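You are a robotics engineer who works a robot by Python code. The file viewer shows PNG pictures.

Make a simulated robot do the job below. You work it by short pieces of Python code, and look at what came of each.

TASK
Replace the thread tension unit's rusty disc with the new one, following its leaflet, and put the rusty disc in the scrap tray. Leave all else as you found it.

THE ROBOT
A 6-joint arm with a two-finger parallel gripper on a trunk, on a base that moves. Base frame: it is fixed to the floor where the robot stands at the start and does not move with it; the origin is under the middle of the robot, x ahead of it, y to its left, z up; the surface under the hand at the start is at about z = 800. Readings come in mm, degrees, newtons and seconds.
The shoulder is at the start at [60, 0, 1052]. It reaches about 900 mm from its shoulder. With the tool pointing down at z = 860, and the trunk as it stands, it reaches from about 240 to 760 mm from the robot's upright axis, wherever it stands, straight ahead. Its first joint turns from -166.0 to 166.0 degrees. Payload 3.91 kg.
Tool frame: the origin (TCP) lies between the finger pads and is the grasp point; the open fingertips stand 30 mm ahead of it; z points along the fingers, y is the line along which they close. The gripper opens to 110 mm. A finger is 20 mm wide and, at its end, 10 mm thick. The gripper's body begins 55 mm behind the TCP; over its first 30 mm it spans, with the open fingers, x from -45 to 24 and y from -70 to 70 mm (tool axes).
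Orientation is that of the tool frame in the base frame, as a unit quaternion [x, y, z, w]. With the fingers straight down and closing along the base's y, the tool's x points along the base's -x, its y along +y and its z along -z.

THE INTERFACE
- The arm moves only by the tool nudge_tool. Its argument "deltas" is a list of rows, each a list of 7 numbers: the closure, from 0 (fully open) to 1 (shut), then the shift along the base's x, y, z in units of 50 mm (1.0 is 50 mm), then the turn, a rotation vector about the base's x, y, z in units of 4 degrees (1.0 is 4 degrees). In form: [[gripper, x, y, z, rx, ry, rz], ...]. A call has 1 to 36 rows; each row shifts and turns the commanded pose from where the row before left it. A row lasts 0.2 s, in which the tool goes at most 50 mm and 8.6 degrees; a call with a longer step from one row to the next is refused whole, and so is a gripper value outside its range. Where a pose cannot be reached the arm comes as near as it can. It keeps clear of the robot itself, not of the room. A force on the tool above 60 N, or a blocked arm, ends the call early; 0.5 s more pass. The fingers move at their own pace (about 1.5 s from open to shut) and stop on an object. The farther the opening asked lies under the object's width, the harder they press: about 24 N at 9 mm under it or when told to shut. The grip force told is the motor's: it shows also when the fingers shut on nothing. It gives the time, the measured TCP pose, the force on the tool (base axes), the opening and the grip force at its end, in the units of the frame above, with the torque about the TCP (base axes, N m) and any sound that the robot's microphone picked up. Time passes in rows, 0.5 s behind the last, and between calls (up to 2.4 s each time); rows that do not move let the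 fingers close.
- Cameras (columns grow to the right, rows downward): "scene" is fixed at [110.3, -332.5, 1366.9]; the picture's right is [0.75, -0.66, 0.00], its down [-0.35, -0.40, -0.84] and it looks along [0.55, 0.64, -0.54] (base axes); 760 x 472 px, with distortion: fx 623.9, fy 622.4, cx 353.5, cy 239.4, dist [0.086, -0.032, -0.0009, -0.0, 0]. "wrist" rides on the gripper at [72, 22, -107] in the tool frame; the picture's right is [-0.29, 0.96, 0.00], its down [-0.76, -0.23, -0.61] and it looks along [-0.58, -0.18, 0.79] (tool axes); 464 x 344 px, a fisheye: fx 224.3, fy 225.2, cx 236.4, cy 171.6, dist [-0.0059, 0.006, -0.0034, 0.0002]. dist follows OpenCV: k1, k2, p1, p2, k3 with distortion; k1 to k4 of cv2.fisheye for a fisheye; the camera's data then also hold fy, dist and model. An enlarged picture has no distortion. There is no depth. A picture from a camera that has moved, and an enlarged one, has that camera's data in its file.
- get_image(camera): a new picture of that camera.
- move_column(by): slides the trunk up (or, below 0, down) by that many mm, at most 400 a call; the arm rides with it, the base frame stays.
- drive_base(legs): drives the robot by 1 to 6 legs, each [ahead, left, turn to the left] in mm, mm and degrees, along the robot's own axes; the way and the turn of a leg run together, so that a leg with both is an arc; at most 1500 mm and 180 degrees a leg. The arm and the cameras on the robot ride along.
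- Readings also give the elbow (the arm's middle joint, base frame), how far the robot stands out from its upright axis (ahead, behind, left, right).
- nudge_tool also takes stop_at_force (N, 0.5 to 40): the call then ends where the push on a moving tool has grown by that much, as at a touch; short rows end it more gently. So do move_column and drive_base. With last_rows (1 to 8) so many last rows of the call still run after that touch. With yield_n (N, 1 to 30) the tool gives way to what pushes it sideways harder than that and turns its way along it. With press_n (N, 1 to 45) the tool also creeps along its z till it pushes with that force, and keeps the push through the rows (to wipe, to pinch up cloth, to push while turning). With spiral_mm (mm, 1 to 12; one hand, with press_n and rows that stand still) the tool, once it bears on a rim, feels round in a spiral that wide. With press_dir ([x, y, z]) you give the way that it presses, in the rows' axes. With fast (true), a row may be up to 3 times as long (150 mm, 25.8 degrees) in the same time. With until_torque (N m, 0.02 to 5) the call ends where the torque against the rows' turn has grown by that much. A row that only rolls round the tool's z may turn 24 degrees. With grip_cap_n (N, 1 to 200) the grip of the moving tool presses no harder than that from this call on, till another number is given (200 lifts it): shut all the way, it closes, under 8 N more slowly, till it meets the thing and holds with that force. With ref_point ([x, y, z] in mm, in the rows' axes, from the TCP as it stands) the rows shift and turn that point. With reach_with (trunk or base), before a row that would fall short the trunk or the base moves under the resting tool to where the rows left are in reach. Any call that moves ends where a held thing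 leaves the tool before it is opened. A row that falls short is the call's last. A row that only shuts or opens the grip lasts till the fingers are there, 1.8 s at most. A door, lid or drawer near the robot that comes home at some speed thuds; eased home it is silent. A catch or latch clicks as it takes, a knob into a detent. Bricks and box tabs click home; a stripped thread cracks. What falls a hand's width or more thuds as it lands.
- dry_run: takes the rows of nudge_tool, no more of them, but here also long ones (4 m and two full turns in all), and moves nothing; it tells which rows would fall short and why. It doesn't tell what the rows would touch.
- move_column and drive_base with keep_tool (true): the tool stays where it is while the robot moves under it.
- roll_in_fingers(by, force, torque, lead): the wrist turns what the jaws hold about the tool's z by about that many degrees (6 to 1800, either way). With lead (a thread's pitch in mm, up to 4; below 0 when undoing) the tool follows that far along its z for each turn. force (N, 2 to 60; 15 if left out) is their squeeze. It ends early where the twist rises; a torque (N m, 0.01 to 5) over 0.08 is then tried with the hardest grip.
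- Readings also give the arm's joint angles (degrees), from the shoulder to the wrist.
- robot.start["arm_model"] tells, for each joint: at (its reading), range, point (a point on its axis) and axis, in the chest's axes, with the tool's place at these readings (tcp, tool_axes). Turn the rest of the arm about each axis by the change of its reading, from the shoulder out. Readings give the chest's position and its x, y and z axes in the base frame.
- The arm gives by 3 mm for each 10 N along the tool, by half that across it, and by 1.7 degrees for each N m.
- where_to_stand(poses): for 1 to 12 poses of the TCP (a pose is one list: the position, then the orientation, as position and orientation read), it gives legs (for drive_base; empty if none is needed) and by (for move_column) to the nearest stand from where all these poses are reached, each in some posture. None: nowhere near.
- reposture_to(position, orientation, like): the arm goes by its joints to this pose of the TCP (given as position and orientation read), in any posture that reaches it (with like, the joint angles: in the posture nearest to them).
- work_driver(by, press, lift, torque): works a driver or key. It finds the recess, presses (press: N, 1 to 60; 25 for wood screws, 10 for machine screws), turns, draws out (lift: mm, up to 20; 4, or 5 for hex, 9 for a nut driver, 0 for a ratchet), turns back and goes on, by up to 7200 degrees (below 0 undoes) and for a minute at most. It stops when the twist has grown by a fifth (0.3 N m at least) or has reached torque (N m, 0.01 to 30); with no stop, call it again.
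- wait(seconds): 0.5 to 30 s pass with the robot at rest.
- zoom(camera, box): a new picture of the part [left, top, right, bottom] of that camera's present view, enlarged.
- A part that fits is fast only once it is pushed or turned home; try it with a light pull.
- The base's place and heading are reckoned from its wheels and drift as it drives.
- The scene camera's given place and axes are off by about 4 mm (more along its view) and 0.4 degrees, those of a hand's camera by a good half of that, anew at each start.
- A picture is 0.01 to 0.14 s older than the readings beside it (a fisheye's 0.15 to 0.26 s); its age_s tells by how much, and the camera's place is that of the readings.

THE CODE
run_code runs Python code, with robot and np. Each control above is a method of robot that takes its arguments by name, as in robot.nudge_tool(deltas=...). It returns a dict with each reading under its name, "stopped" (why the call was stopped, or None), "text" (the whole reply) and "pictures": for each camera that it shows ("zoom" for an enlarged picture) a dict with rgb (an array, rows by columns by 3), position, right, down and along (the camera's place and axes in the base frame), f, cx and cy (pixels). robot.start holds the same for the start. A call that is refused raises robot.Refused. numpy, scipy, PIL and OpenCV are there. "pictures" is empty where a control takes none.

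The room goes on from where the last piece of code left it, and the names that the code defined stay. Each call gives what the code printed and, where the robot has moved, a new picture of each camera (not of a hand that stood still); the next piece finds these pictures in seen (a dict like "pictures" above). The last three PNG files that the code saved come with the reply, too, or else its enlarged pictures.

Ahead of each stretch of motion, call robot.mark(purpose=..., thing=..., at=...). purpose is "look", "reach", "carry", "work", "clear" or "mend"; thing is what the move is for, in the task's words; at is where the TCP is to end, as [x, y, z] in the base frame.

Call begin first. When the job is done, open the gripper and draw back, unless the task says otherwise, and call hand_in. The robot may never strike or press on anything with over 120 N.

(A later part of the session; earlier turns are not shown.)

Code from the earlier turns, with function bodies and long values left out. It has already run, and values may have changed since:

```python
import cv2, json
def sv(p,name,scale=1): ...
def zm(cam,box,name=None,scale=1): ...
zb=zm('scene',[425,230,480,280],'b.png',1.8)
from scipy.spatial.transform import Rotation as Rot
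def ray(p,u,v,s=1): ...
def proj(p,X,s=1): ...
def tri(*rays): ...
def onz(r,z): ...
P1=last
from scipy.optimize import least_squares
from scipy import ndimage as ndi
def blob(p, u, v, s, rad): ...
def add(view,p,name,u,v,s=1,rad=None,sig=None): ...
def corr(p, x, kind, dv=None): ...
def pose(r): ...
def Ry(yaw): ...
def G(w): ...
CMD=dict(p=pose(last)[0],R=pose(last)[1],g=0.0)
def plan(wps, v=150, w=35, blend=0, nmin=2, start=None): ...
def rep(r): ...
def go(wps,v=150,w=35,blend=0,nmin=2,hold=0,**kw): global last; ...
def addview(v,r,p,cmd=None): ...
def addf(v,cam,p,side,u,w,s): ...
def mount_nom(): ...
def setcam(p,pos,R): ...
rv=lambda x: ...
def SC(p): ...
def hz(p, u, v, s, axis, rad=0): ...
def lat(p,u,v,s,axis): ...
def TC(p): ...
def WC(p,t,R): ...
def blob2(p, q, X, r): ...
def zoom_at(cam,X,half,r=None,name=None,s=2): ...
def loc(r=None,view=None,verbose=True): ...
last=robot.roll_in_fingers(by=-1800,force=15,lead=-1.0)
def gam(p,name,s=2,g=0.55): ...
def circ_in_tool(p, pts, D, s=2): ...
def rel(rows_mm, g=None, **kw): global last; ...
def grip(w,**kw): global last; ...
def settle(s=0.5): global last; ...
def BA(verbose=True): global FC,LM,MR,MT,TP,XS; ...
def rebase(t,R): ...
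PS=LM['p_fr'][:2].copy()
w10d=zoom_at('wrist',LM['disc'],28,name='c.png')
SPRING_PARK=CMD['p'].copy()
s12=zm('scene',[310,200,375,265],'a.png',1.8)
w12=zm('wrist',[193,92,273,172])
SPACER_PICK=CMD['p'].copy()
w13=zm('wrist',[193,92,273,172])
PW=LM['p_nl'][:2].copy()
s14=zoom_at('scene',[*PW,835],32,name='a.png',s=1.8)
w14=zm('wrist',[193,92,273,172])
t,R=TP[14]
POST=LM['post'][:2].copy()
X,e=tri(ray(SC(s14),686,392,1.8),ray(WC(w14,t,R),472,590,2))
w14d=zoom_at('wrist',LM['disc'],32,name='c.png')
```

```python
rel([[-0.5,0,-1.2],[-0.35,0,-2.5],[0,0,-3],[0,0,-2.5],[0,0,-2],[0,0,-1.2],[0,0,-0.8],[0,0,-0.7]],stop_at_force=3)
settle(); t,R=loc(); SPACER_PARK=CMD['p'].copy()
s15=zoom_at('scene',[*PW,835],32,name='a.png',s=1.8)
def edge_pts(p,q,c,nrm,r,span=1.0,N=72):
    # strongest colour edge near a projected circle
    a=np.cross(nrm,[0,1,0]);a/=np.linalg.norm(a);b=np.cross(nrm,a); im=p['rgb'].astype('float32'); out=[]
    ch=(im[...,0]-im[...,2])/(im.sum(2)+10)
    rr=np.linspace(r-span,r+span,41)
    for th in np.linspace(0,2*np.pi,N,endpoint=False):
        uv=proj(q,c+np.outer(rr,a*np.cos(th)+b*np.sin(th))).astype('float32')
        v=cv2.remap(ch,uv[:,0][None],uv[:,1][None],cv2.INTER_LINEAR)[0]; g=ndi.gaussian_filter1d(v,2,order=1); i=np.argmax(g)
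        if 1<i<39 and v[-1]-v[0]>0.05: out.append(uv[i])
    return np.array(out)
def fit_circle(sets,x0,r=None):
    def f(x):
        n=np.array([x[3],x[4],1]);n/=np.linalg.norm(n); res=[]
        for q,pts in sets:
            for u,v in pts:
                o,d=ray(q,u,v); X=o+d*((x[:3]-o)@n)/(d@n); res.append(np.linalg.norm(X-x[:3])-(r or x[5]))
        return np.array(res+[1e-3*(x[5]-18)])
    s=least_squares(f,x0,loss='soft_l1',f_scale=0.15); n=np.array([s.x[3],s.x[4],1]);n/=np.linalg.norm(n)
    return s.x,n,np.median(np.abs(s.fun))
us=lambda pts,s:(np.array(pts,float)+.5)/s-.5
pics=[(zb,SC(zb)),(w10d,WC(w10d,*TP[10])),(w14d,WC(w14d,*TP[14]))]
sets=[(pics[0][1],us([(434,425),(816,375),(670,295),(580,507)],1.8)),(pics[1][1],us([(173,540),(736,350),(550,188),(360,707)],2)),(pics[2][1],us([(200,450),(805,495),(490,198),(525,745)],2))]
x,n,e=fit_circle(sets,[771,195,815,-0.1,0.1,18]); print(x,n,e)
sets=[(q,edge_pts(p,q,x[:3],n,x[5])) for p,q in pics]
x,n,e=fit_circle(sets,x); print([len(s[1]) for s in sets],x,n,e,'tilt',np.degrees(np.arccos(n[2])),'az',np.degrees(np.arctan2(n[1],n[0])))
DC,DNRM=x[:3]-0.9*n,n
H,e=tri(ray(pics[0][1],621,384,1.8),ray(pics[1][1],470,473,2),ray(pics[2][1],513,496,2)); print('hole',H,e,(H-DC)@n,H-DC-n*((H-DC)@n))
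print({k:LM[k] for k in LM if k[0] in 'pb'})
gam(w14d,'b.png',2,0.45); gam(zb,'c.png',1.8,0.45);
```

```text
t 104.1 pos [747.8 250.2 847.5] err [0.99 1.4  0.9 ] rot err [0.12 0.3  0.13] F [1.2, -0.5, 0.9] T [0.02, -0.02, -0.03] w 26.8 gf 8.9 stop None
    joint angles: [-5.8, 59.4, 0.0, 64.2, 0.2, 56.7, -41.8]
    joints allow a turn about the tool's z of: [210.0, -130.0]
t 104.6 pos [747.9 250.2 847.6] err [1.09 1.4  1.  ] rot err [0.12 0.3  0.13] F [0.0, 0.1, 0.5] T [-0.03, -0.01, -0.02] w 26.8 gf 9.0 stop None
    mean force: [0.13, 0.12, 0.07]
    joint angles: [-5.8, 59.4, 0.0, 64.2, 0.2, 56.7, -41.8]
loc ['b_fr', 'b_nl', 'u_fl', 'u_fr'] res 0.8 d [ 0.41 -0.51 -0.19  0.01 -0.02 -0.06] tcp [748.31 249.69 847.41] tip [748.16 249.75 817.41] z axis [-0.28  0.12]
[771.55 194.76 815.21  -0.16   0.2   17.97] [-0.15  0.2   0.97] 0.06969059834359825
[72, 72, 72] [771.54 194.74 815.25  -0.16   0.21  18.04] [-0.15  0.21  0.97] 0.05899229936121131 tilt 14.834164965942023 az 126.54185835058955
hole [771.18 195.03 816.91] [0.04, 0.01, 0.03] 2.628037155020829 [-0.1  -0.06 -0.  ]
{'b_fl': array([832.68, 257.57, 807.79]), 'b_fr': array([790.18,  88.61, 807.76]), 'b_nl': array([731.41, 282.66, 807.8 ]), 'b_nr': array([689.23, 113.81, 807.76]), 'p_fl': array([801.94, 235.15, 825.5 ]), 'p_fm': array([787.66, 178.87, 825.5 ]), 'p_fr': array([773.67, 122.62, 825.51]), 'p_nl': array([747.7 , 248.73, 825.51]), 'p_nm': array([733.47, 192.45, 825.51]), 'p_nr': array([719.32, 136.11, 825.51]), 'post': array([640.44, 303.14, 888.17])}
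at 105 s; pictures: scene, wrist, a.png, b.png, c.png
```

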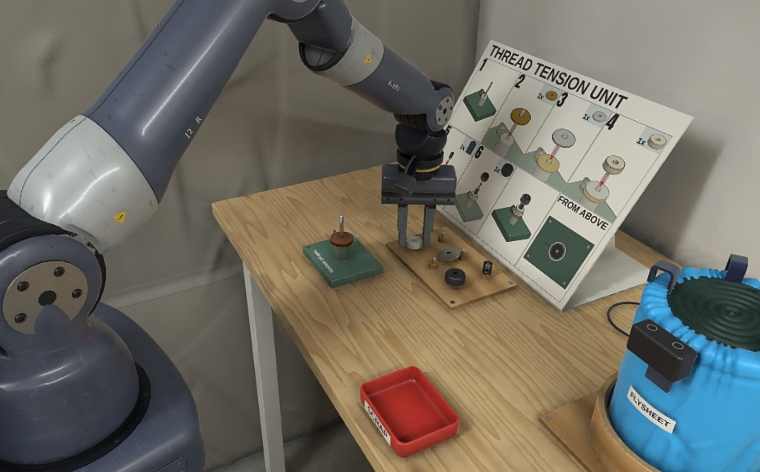

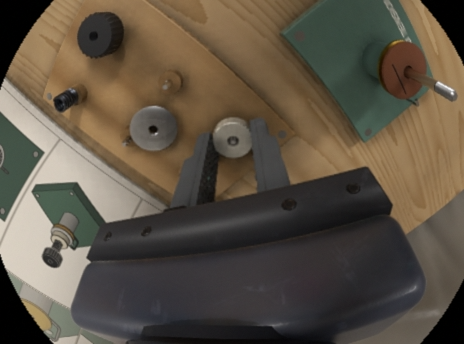

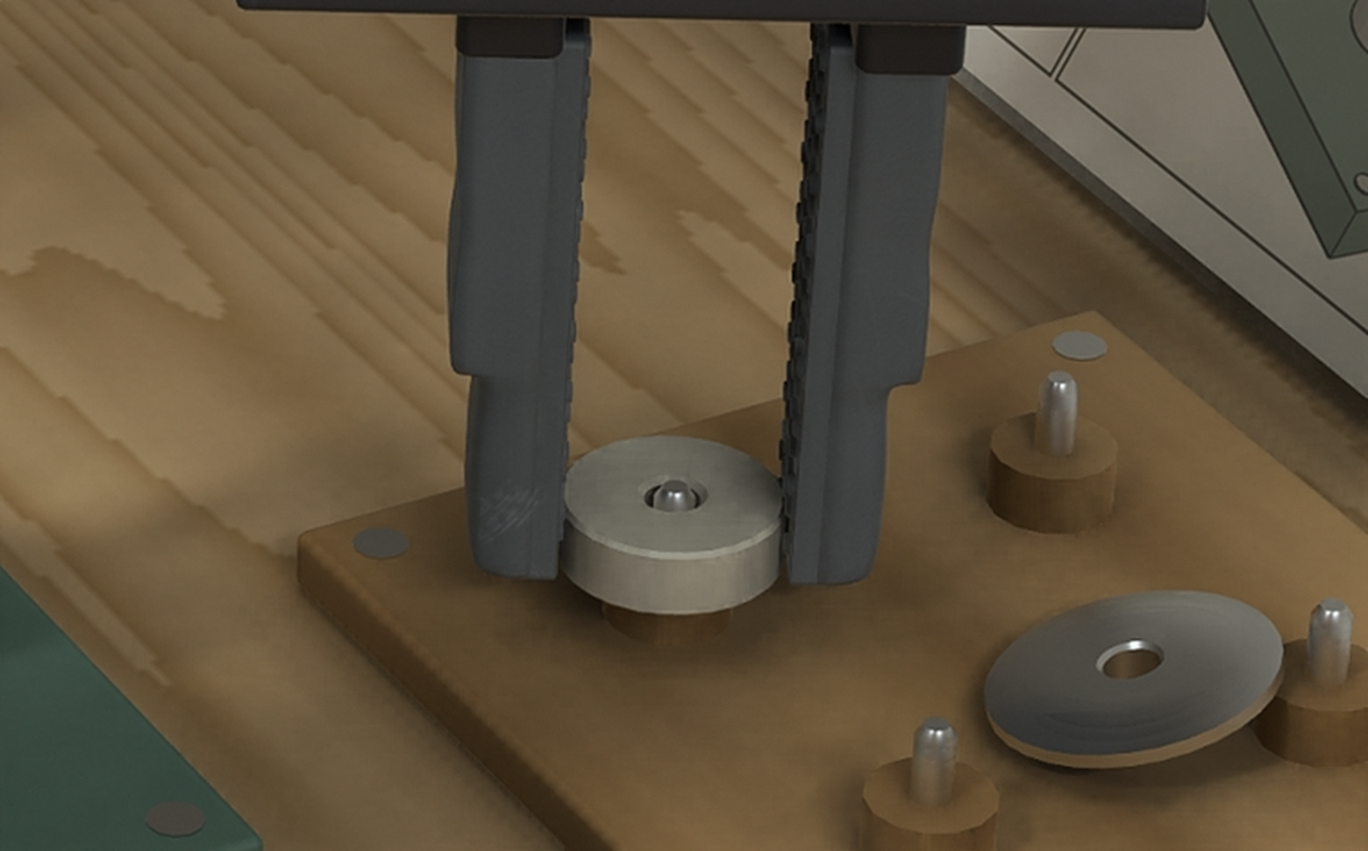

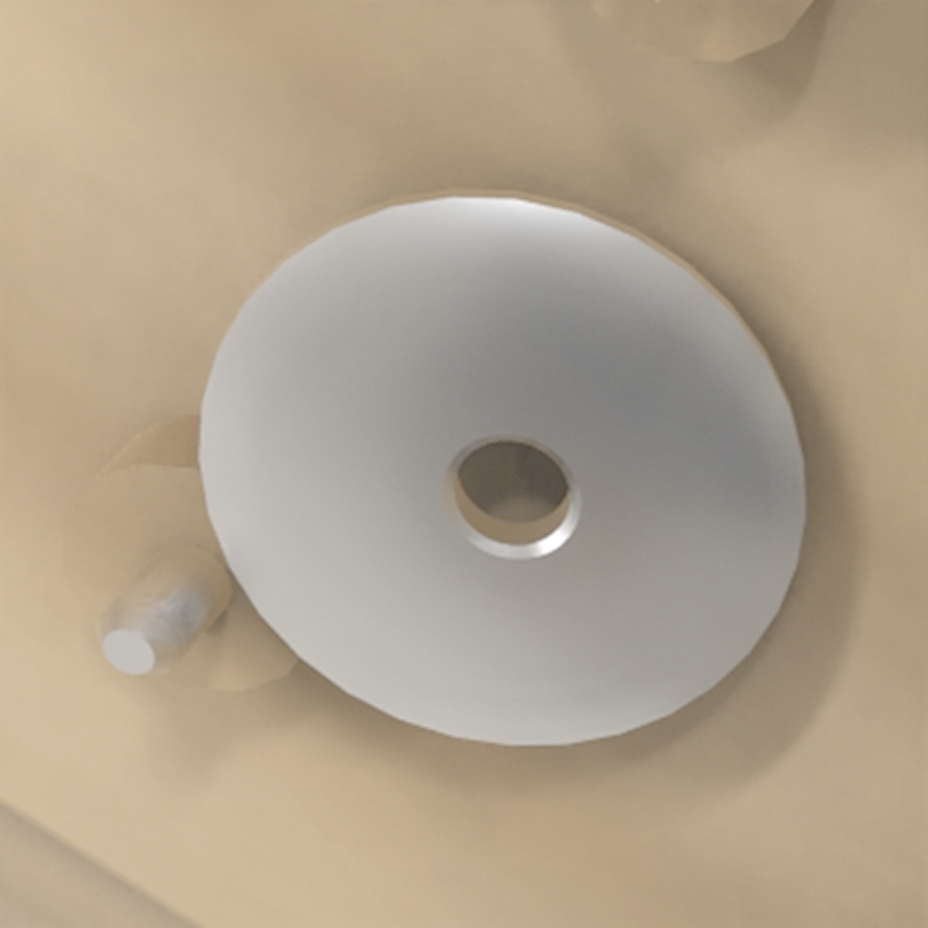

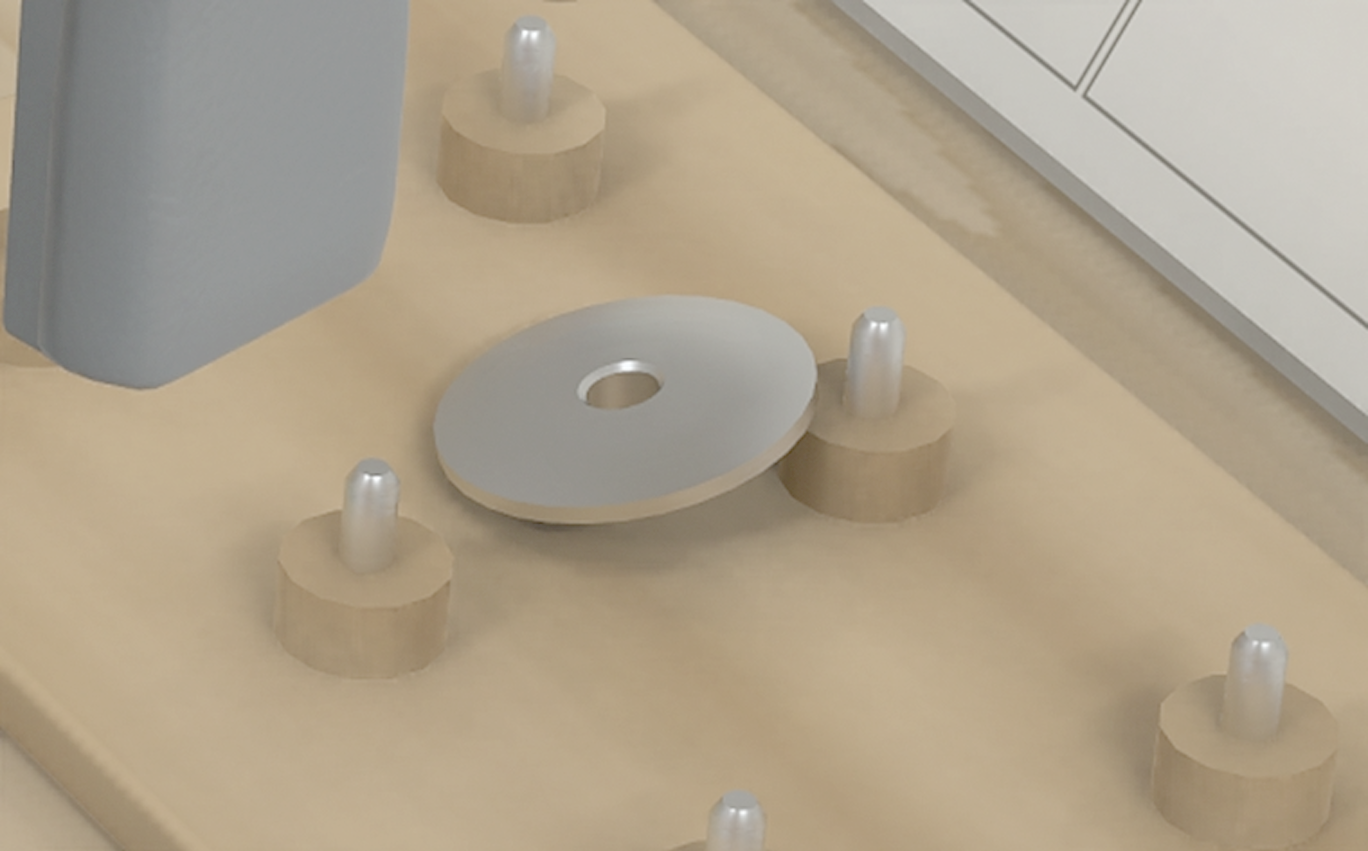

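```python
robot.mark(purpose='clear',thing="thread tension unit's spacer",at=[*PW,880])
grip(37)
robot.mark(purpose='reach',thing="rusty disc",at=[*POST,875.6])
tgt=POST+[-0.6,-0.4]
go([([*SPACER_PARK[:2],880],None,G(40)),([*(tgt+[35,-18]),932],None,G(46)),([*tgt,932],None,G(46)),([*tgt,876.5],None,G(46))],v=120,blend=12,hold=3); P16=last
t,R=loc(view=16); print('post in tool',R.inv().apply([*POST,847]-t),POST)
s16=zm('scene',[310,200,375,265],'a.png',1.8)
w16=zm('wrist',[193,92,273,172]); gam(w16,'b.png');
```

```text
t 105.2 pos [748.3 249.9 847.7] err [1.49 1.1  1.1 ] rot err [-0.03  0.36  0.13] F [-0.2, 0.8, -0.5] T [0.0, 0.0, -0.01] w 36.8 gf 0.0 stop None
    mean force: [-0.28, 0.18, -0.35]
    joint angles: [-5.7, 59.4, 0.0, 64.0, 0.2, 56.8, -41.8]
    joints allow a turn about the tool's z of: [210.0, -130.0]
t 108.3 pos [640.9 303.3 876.6] err [1.06 0.56 0.1 ] rot err [-0.05  0.11  0.03] F [0.4, 0.7, -0.6] T [0.03, -0.01, -0.01] w 45.2 gf 0.0 stop None
    mean force: [0.18, 0.08, 0.09]
    joint angles: [-13.6, 45.0, 0.0, 87.5, -0.1, 47.6, -33.7]
    joints allow a turn about the tool's z of: [200.0, -130.0]
loc ['b_fr', 'b_nr', 'u_fr', 'u_nl', 'u_nr'] res 0.3 d [-0.43 -0.79 -0.46 -0.05  0.03  0.05] tcp [640.47 302.51 876.14] tip [640.4  302.46 846.14] z axis [-0.13 -0.1 ]
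post in tool [-0.53  0.44 29.14] [640.44 303.14]
at 108 s; pictures: scene, wrist, a.png, b.png
```

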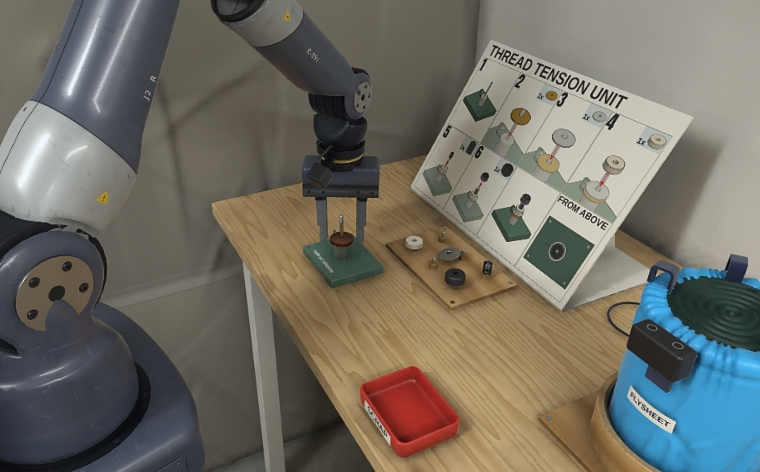

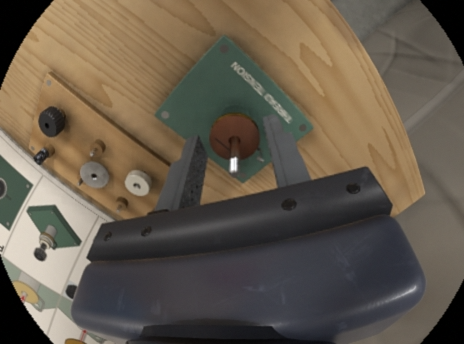

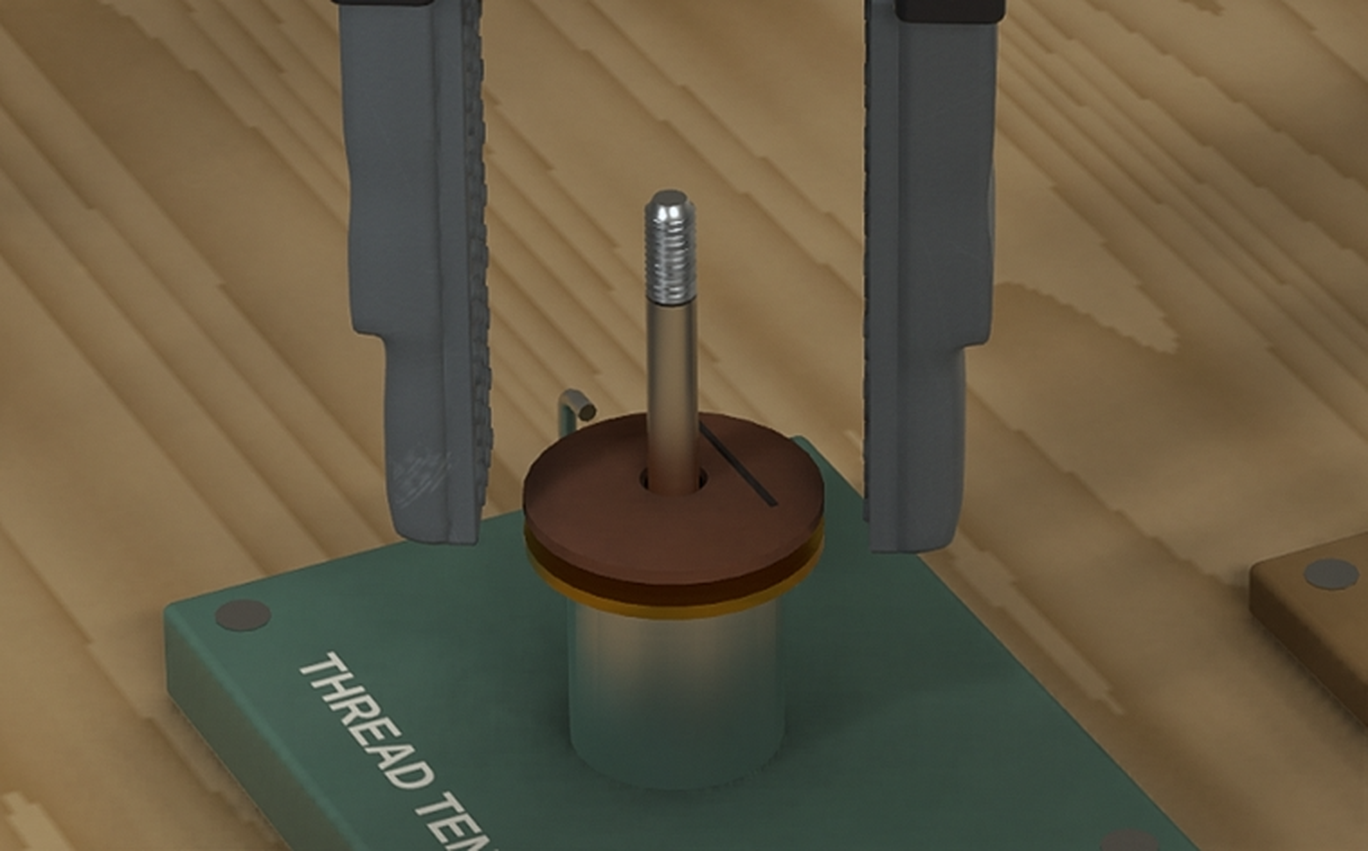

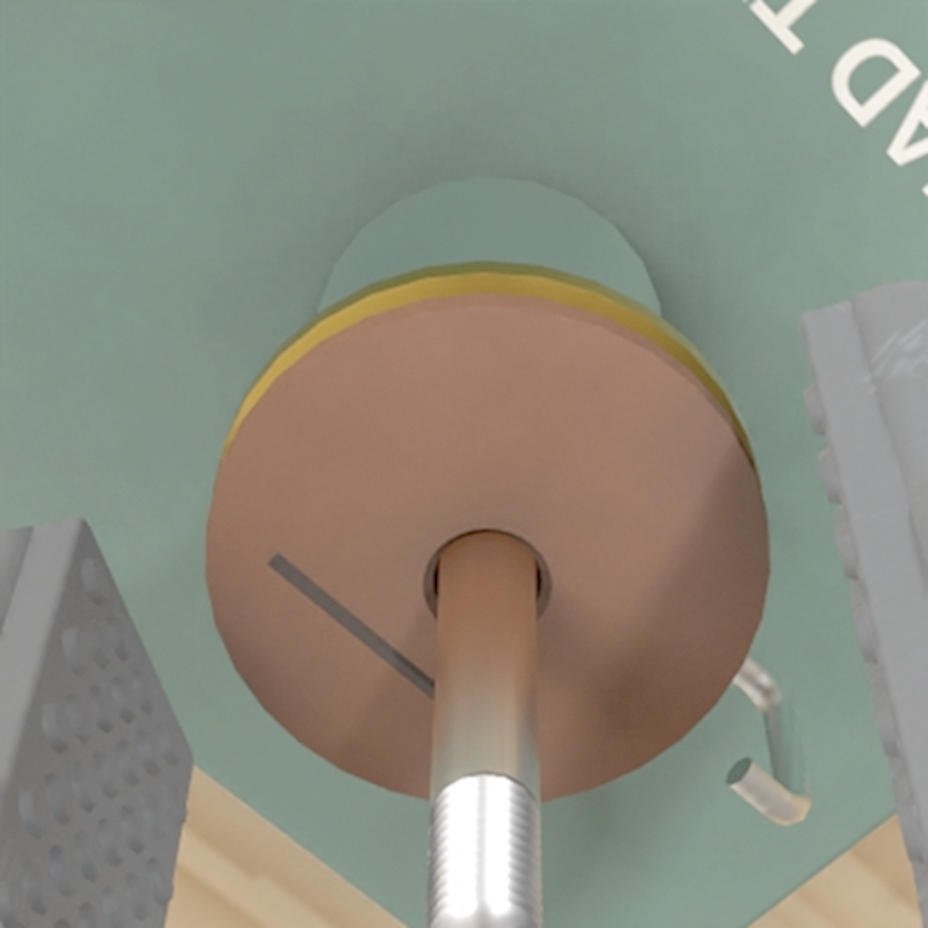

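```python
q=SC(s16); print('tips',hz(q,674,547.5,1.8,POST,9.7+0.5),'rim',hz(q,674,572,1.8,POST,18),hz(q,674,585,1.8,POST,18),'brass',hz(q,674,606,1.8,POST,18))
addf(16,'S',s16,1,476,544,1.8); addf(16,'S',s16,-1,872,551,1.8); addf(16,'W',w16,1,801,316,2); addf(16,'W',w16,-1,82,517,2)
rel([[0,0.45,-0.6]],g=G(40))
grip(0,grip_cap_n=10); settle()
t,R=loc(); RUST_PICK=CMD['p'].copy(); T17=(t,R); print('post in tool',R.inv().apply([*POST,847]-t))
assert 32<last['gripper_width']<37
robot.mark(purpose='carry',thing="rusty disc",at=[498,15,838])
rel([[0,0,2],[0,0,4],[0,0,5],[0,0,5],[0,0,4]],stop_at_force=5)
s17=zm('scene',[310,200,375,265],'a.png',1.8)
w17=zm('wrist',[193,92,273,172]); gam(w17,'b.png');
st=zm('scene',[350,360,470,462],'c.png',1.5)
```

```text
tips 846.2489219487614 rim 847.8195715989365 846.0040128804618 brass 843.0633951632886
t 109.2 pos [640.4 303.7 875.3] err [ 0.56  0.51 -0.6 ] rot err [0.   0.   0.03] F [-0.4, -0.2, -0.6] T [0.01, -0.04, -0.01] w 39.8 gf 0.0 stop None
    joint angles: [-13.7, 45.0, 0.0, 87.5, 0.0, 47.5, -33.8]
    joints allow a turn about the tool's z of: [200.0, -140.0]
t 110.2 pos [640.9 303.2 875.2] err [ 1.06  0.01 -0.7 ] rot err [-0.05  0.11  0.03] F [-0.2, -0.1, 0.0] T [0.01, -0.02, 0.01] w 35.8 gf 8.5 stop None
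    mean force: [-0.54, -0.01, -0.05]
    joint angles: [-13.6, 45.1, 0.0, 87.4, -0.1, 47.7, -33.8]
    joints allow a turn about the tool's z of: [200.0, -140.0]
t 110.7 pos [640.9 303.2 875.2] err [ 1.06  0.01 -0.7 ] rot err [-0.09  0.21  0.03] F [-0.2, 0.1, -0.3] T [0.0, 0.01, 0.01] w 35.6 gf 8.4 stop None
    mean force: [0.08, -0.04, 0.11]
    joint angles: [-13.6, 45.1, 0.0, 87.4, -0.1, 47.7, -33.8]
loc ['b_fr', 'b_nr', 'u_fr', 'u_nl', 'u_nr'] res 0.5 d [ 0.19 -0.49  1.07 -0.01 -0.04  0.07] tcp [641.09 302.71 876.27] tip [641.   302.66 846.27] z axis [-0.17 -0.1 ]
post in tool [ 0.03  0.74 29.27]
t 112.1 pos [640.6 303.7 897.4] err [0.76 0.51 1.5 ] rot err [-0.05  0.11  0.03] F [-0.3, -0.4, 0.3] T [-0.02, 0.03, -0.02] w 35.6 gf 8.8 stop None
    joint angles: [-13.8, 42.7, 0.0, 86.9, -0.1, 50.5, -33.6]
    joints allow a turn about the tool's z of: [200.0, -140.0]
at 112 s; pictures: scene, wrist, a.png, b.png, c.png
```

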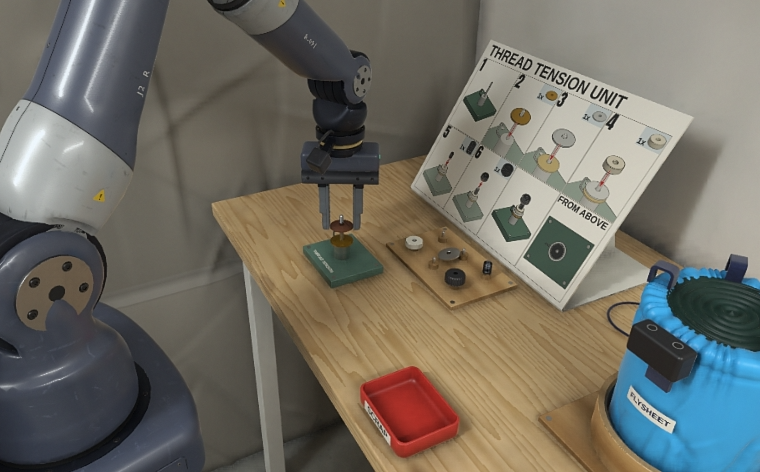

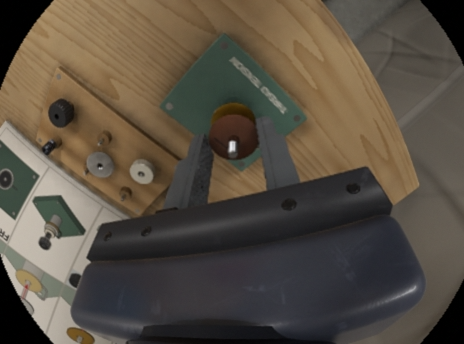

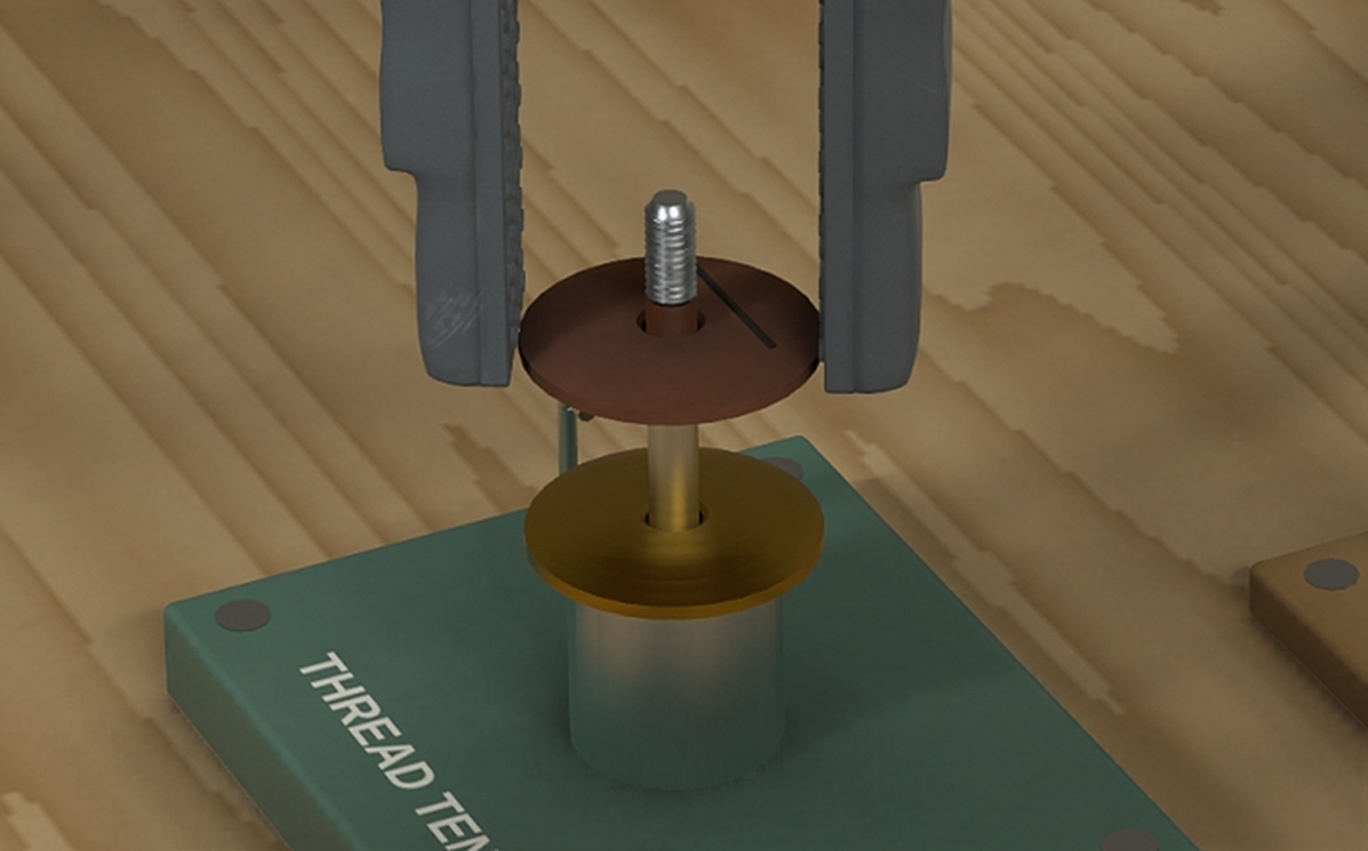

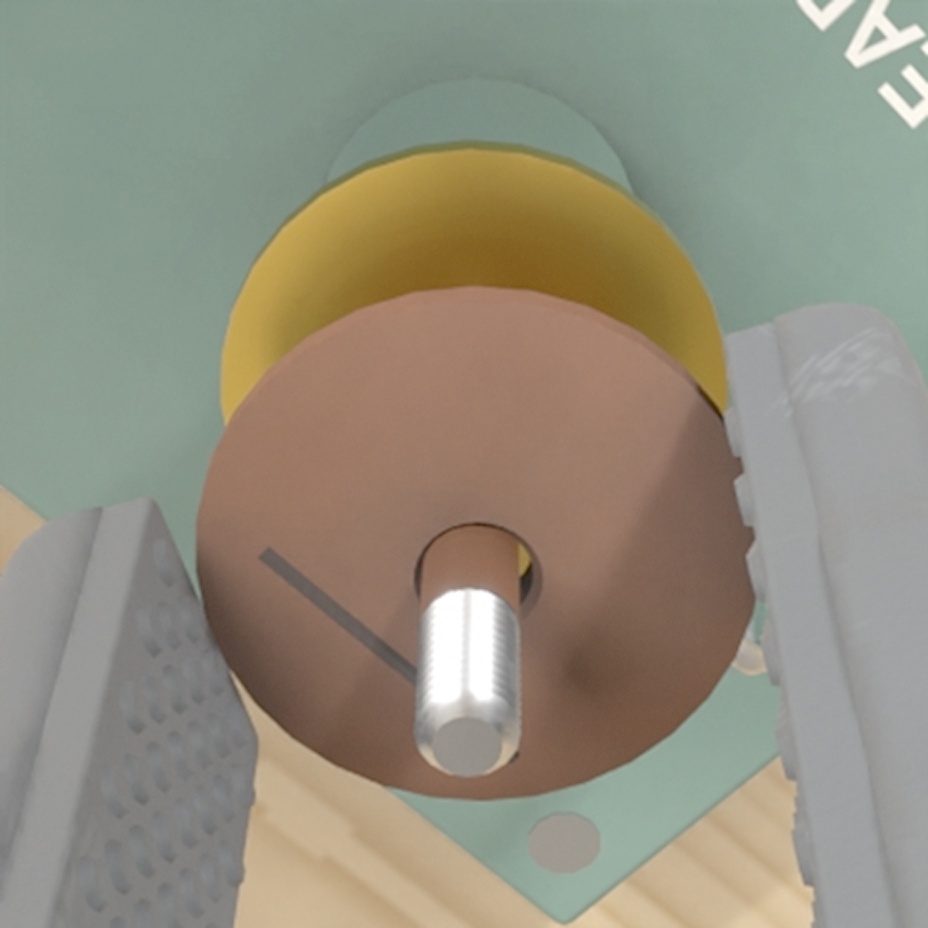

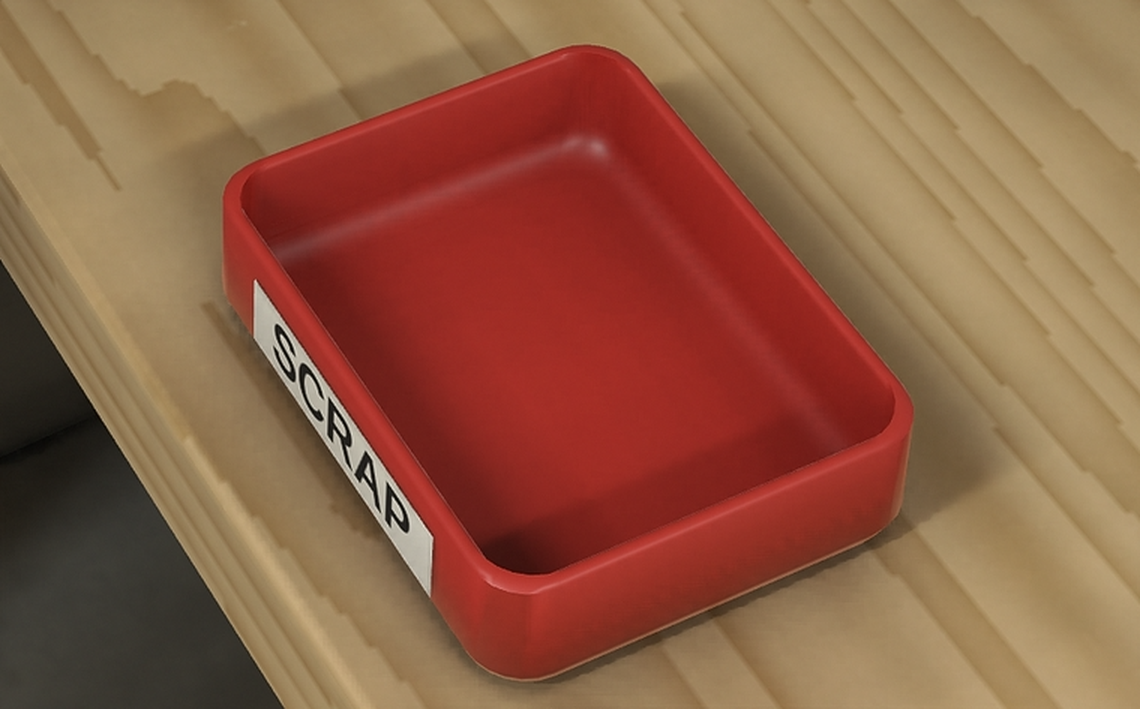

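```python
q=SC(st)
b=onz(ray(q,715,609,1.5),799.8); zr=hz(q,715,513,1.5,b[:2]); print('rim z',zr,b)
cs=np.array([onz(ray(q,*uv,1.5),823) for uv in [(232,182),(592,46),(910,412),(515,590)]]); print(cs,cs.mean(0),np.linalg.norm(cs[0]-cs[1]),np.linalg.norm(cs[1]-cs[2]),np.degrees(np.arctan2(*(cs[1]-cs[2])[[1,0]])))
TR=cs.mean(0)[:2]
print(tri(ray(q,560,305,1.5),ray(WC(P1['pictures']['wrist'],*TP[1]),104,65)) if P1['pictures'] else None)
p0=CMD['p'][:2]
wps=[([*p0,936],None,1.0),([*(p0+[-15,-30]),936],Ry(42),1.0),([*TR,885],Ry(-14),1.0),([*TR,843],None,1.0)]
rows,_=plan(wps,v=140,blend=12); print(len(rows),robot.dry_run(deltas=rows)['text'])
```

```text
rim z 821.8655728247688 [483.12 -36.84 799.8 ]
[[471.28  65.31 823.  ]
 [540.48  48.33 823.  ]
 [519.71 -42.78 823.  ]
 [447.57 -26.46 823.  ]] [494.76  11.1  823.  ] 71.2440495067714 93.44528958126604 77.16151140915004
None
17 every row is in reach
at 112 s; pictures: scene, wrist
```

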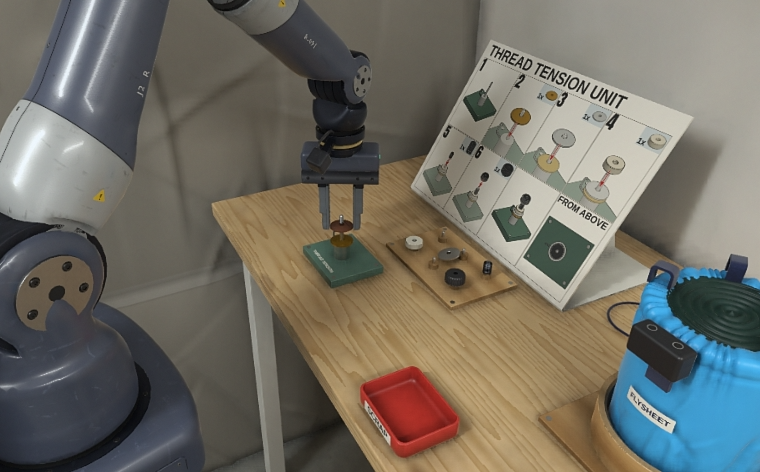

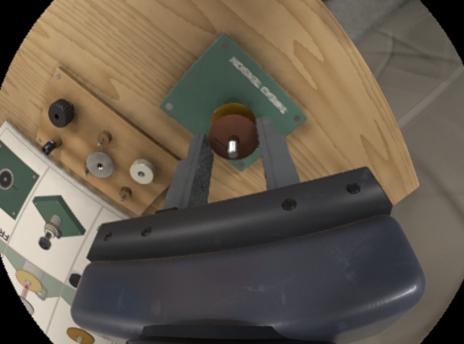

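```python
robot.mark(purpose='carry',thing="rusty disc",at=[*TR,835])
go(wps,v=140,blend=12)
rel([[0,0,-2],[0,0,-2],[0,0,-1.5],[0,0,-1],[0,0,-1],[0,0,-0.8],[0,0,-0.7],[0,0,-0.7]],stop_at_force=2.5)
s18=zm('scene',[340,330,480,462],'a.png',1.5)
w18=zm('wrist',[153,52,313,212]); gam(w18,'b.png',2,0.8);
```

```text
t 116.6 pos [494.8  11.4 845.2] err [0.04 0.3  2.2 ] rot err [-0.09  0.24  0.11] F [-0.5, 0.0, -0.1] T [-0.01, 0.0, 0.0] w 35.4 gf 8.1 stop None
    joint angles: [30.6, 39.2, 0.0, 109.1, -0.2, 31.8, -16.9]
    joints allow a turn about the tool's z of: [190.0, -150.0]
t 118.6 pos [495.3  11.3 834. ] err [0.54 0.2  0.7 ] rot err [-0.09  0.24  0.11] F [0.2, -0.4, 0.2] T [-0.01, 0.01, 0.0] w 35.4 gf 8.4 stop None
    joint angles: [30.5, 41.1, 0.0, 108.9, -0.2, 30.1, -16.8]
    joints allow a turn about the tool's z of: [190.0, -150.0]
at 119 s; pictures: scene, wrist, a.png, b.png
```

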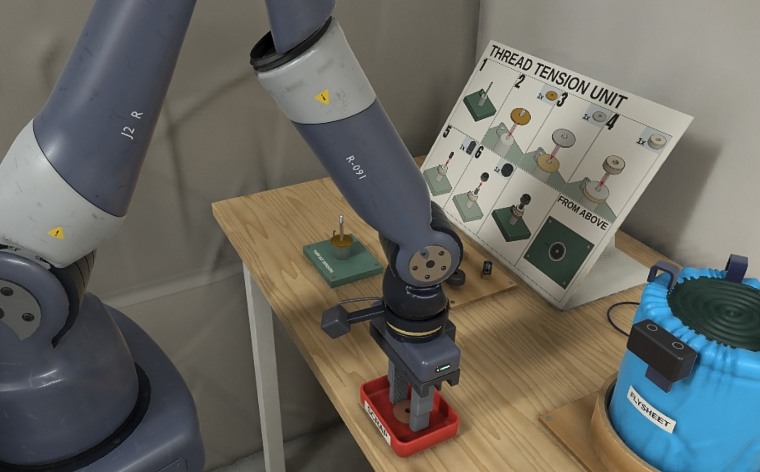

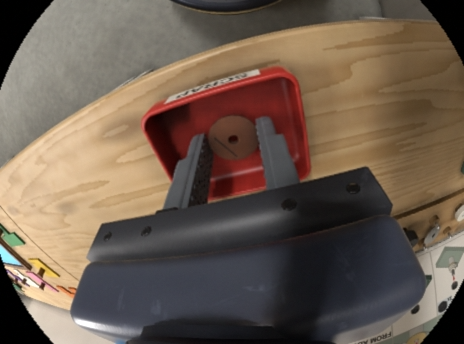

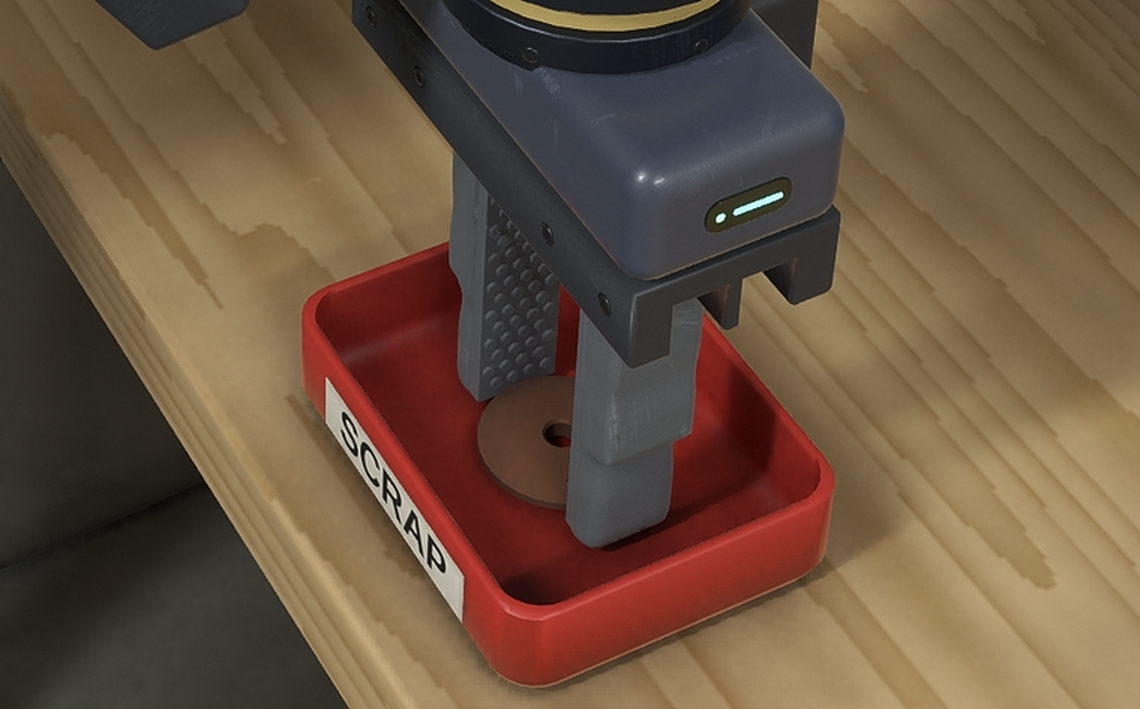

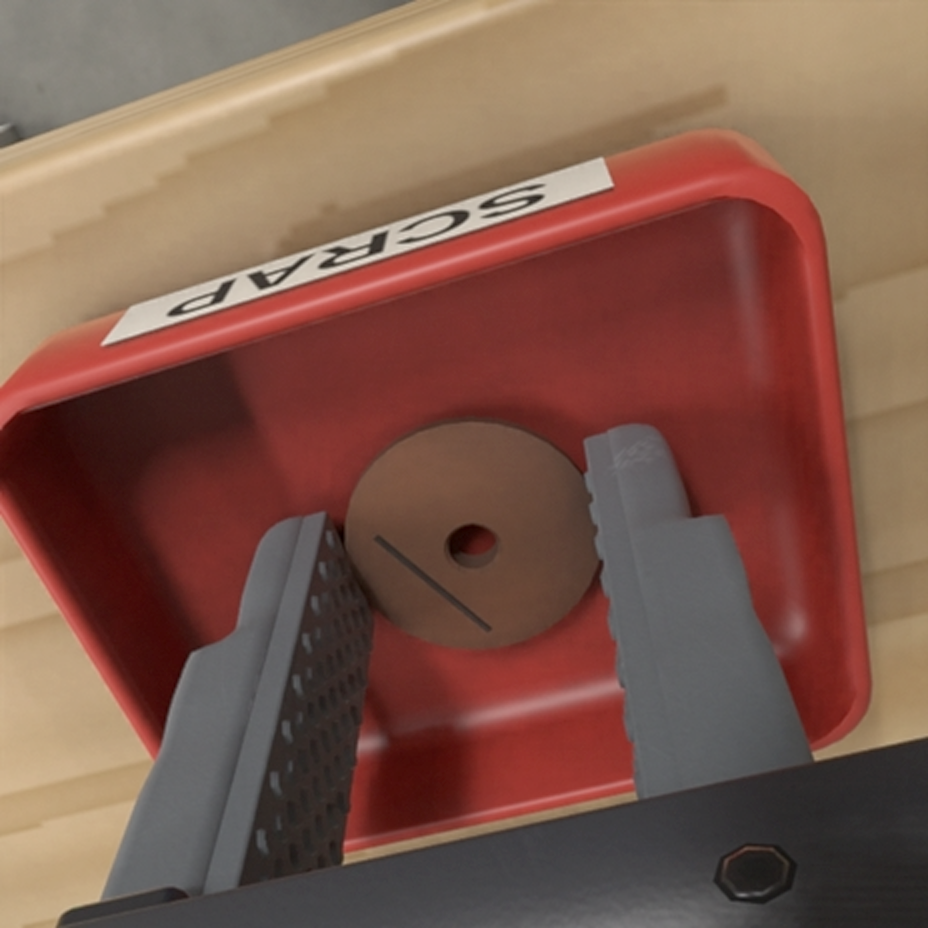

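```python
def tiltR(n,yaw):
    ax=np.cross([0,0,1],n); return Rot.from_rotvec(ax/np.linalg.norm(ax)*np.arccos(n[2]))*Ry(yaw)
def clearance(t,R,w):
    g=np.array([[x,s*(w/2+y),z] for s in(1,-1) for z in np.arange(-10,30.1,1) for x in np.linspace(-10,10,11) for y in np.linspace(0,11 if z>5 else 15,6)]); X=t+R.apply(g); out={'board':round(X[:,2].min()-807.7,1)}
    for k in ('p_nm','p_fl','p_fm','p_nl'):
        h=np.linalg.norm(X[:,:2]-LM[k][:2],axis=1)
        out[k]=round(min(np.hypot(np.maximum(h-8,0),np.maximum(X[:,2]-815.7,0)).min(),np.hypot(np.maximum(h-(14.5 if k=='p_nl' else 2.5),0),np.maximum(X[:,2]-825.6,0)).min()),1)
    return out
for yaw in (-53.5,-50,-47,-44):
    Rg=tiltR(DNRM,yaw); print(yaw,clearance(DC+DNRM*28.3,Rg,43))
RG=tiltR(DNRM,-48); TG=DC+DNRM*28.3
robot.mark(purpose='clear',thing="rusty disc",at=[*TR,885])
grip(43)
wps=[([*TR,888],None,G(43)),(TG+DNRM*52,RG,G(43)),(TG+DNRM*14,RG,G(43))]
rows,_=plan(wps,v=140,blend=12); d=robot.dry_run(deltas=rows)['text']; print(d); assert 'every row' in d
robot.mark(purpose='reach',thing="new disc",at=list(TG))
go(wps,v=140,blend=12,hold=3); P19=last
t,R=loc(view=19); print('disc in tool',R.inv().apply(DC-t),np.degrees(R.inv().apply(DNRM)[:2]))
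s19=zoom_at('scene',DC+[0,0,8],36,name='a.png',s=1.8)
w19=zm('wrist',[173,72,293,192]); gam(w19,'b.png',2,0.8);
```

```text
-53.5 {'board': np.float64(2.5), 'p_nm': np.float64(2.3), 'p_fl': np.float64(8.4), 'p_fm': np.float64(13.6), 'p_nl': np.float64(29.8)}
-50 {'board': np.float64(2.0), 'p_nm': np.float64(4.2), 'p_fl': np.float64(8.8), 'p_fm': np.float64(14.8), 'p_nl': np.float64(28.4)}
-47 {'board': np.float64(1.6), 'p_nm': np.float64(5.8), 'p_fl': np.float64(9.2), 'p_fm': np.float64(15.8), 'p_nl': np.float64(27.3)}
-44 {'board': np.float64(1.1), 'p_nm': np.float64(7.3), 'p_fl': np.float64(9.6), 'p_fm': np.float64(16.7), 'p_nl': np.float64(26.1)}
t 119.2 pos [495.8  10.5 835.2] err [ 1.04 -0.6   1.9 ] rot err [-0.09  0.24  0.11] F [0.3, 0.1, -0.2] T [-0.01, -0.04, -0.02] w 43.2 gf 0.0 stop None
    mean force: [-0.13, -0.22, 0.13]
    joint angles: [30.6, 41.2, 0.0, 108.9, -0.2, 30.1, -16.9]
    joints allow a turn about the tool's z of: [190.0, -150.0]
every row is in reach
t 123.9 pos [766.5 204.4 855.1] err [ 1.27  1.14 -0.17] rot err [-0.07 -0.04 -0.07] F [-0.7, -0.1, -0.2] T [0.06, 0.0, 0.01] w 43.2 gf 0.0 stop None
    mean force: [0.15, 0.1, 0.07]
    joint angles: [-5.6, 57.5, 0.0, 67.9, -17.2, 48.1, 64.1]
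    joints allow a turn about the tool's z of: [100.0, -230.0]
loc ['b_fl', 'b_nr', 'u_fr'] res 1.2 d [ 0.16 -0.39  0.59  0.11  0.01  0.02] tcp [766.66 204.01 855.69] tip [771.24 197.85 826.68] z axis [  8.75 -11.76]
disc in tool [ 0.49 -1.58 42.64] [0.01 0.03]
at 124 s; pictures: scene, wrist, a.png, b.png
```

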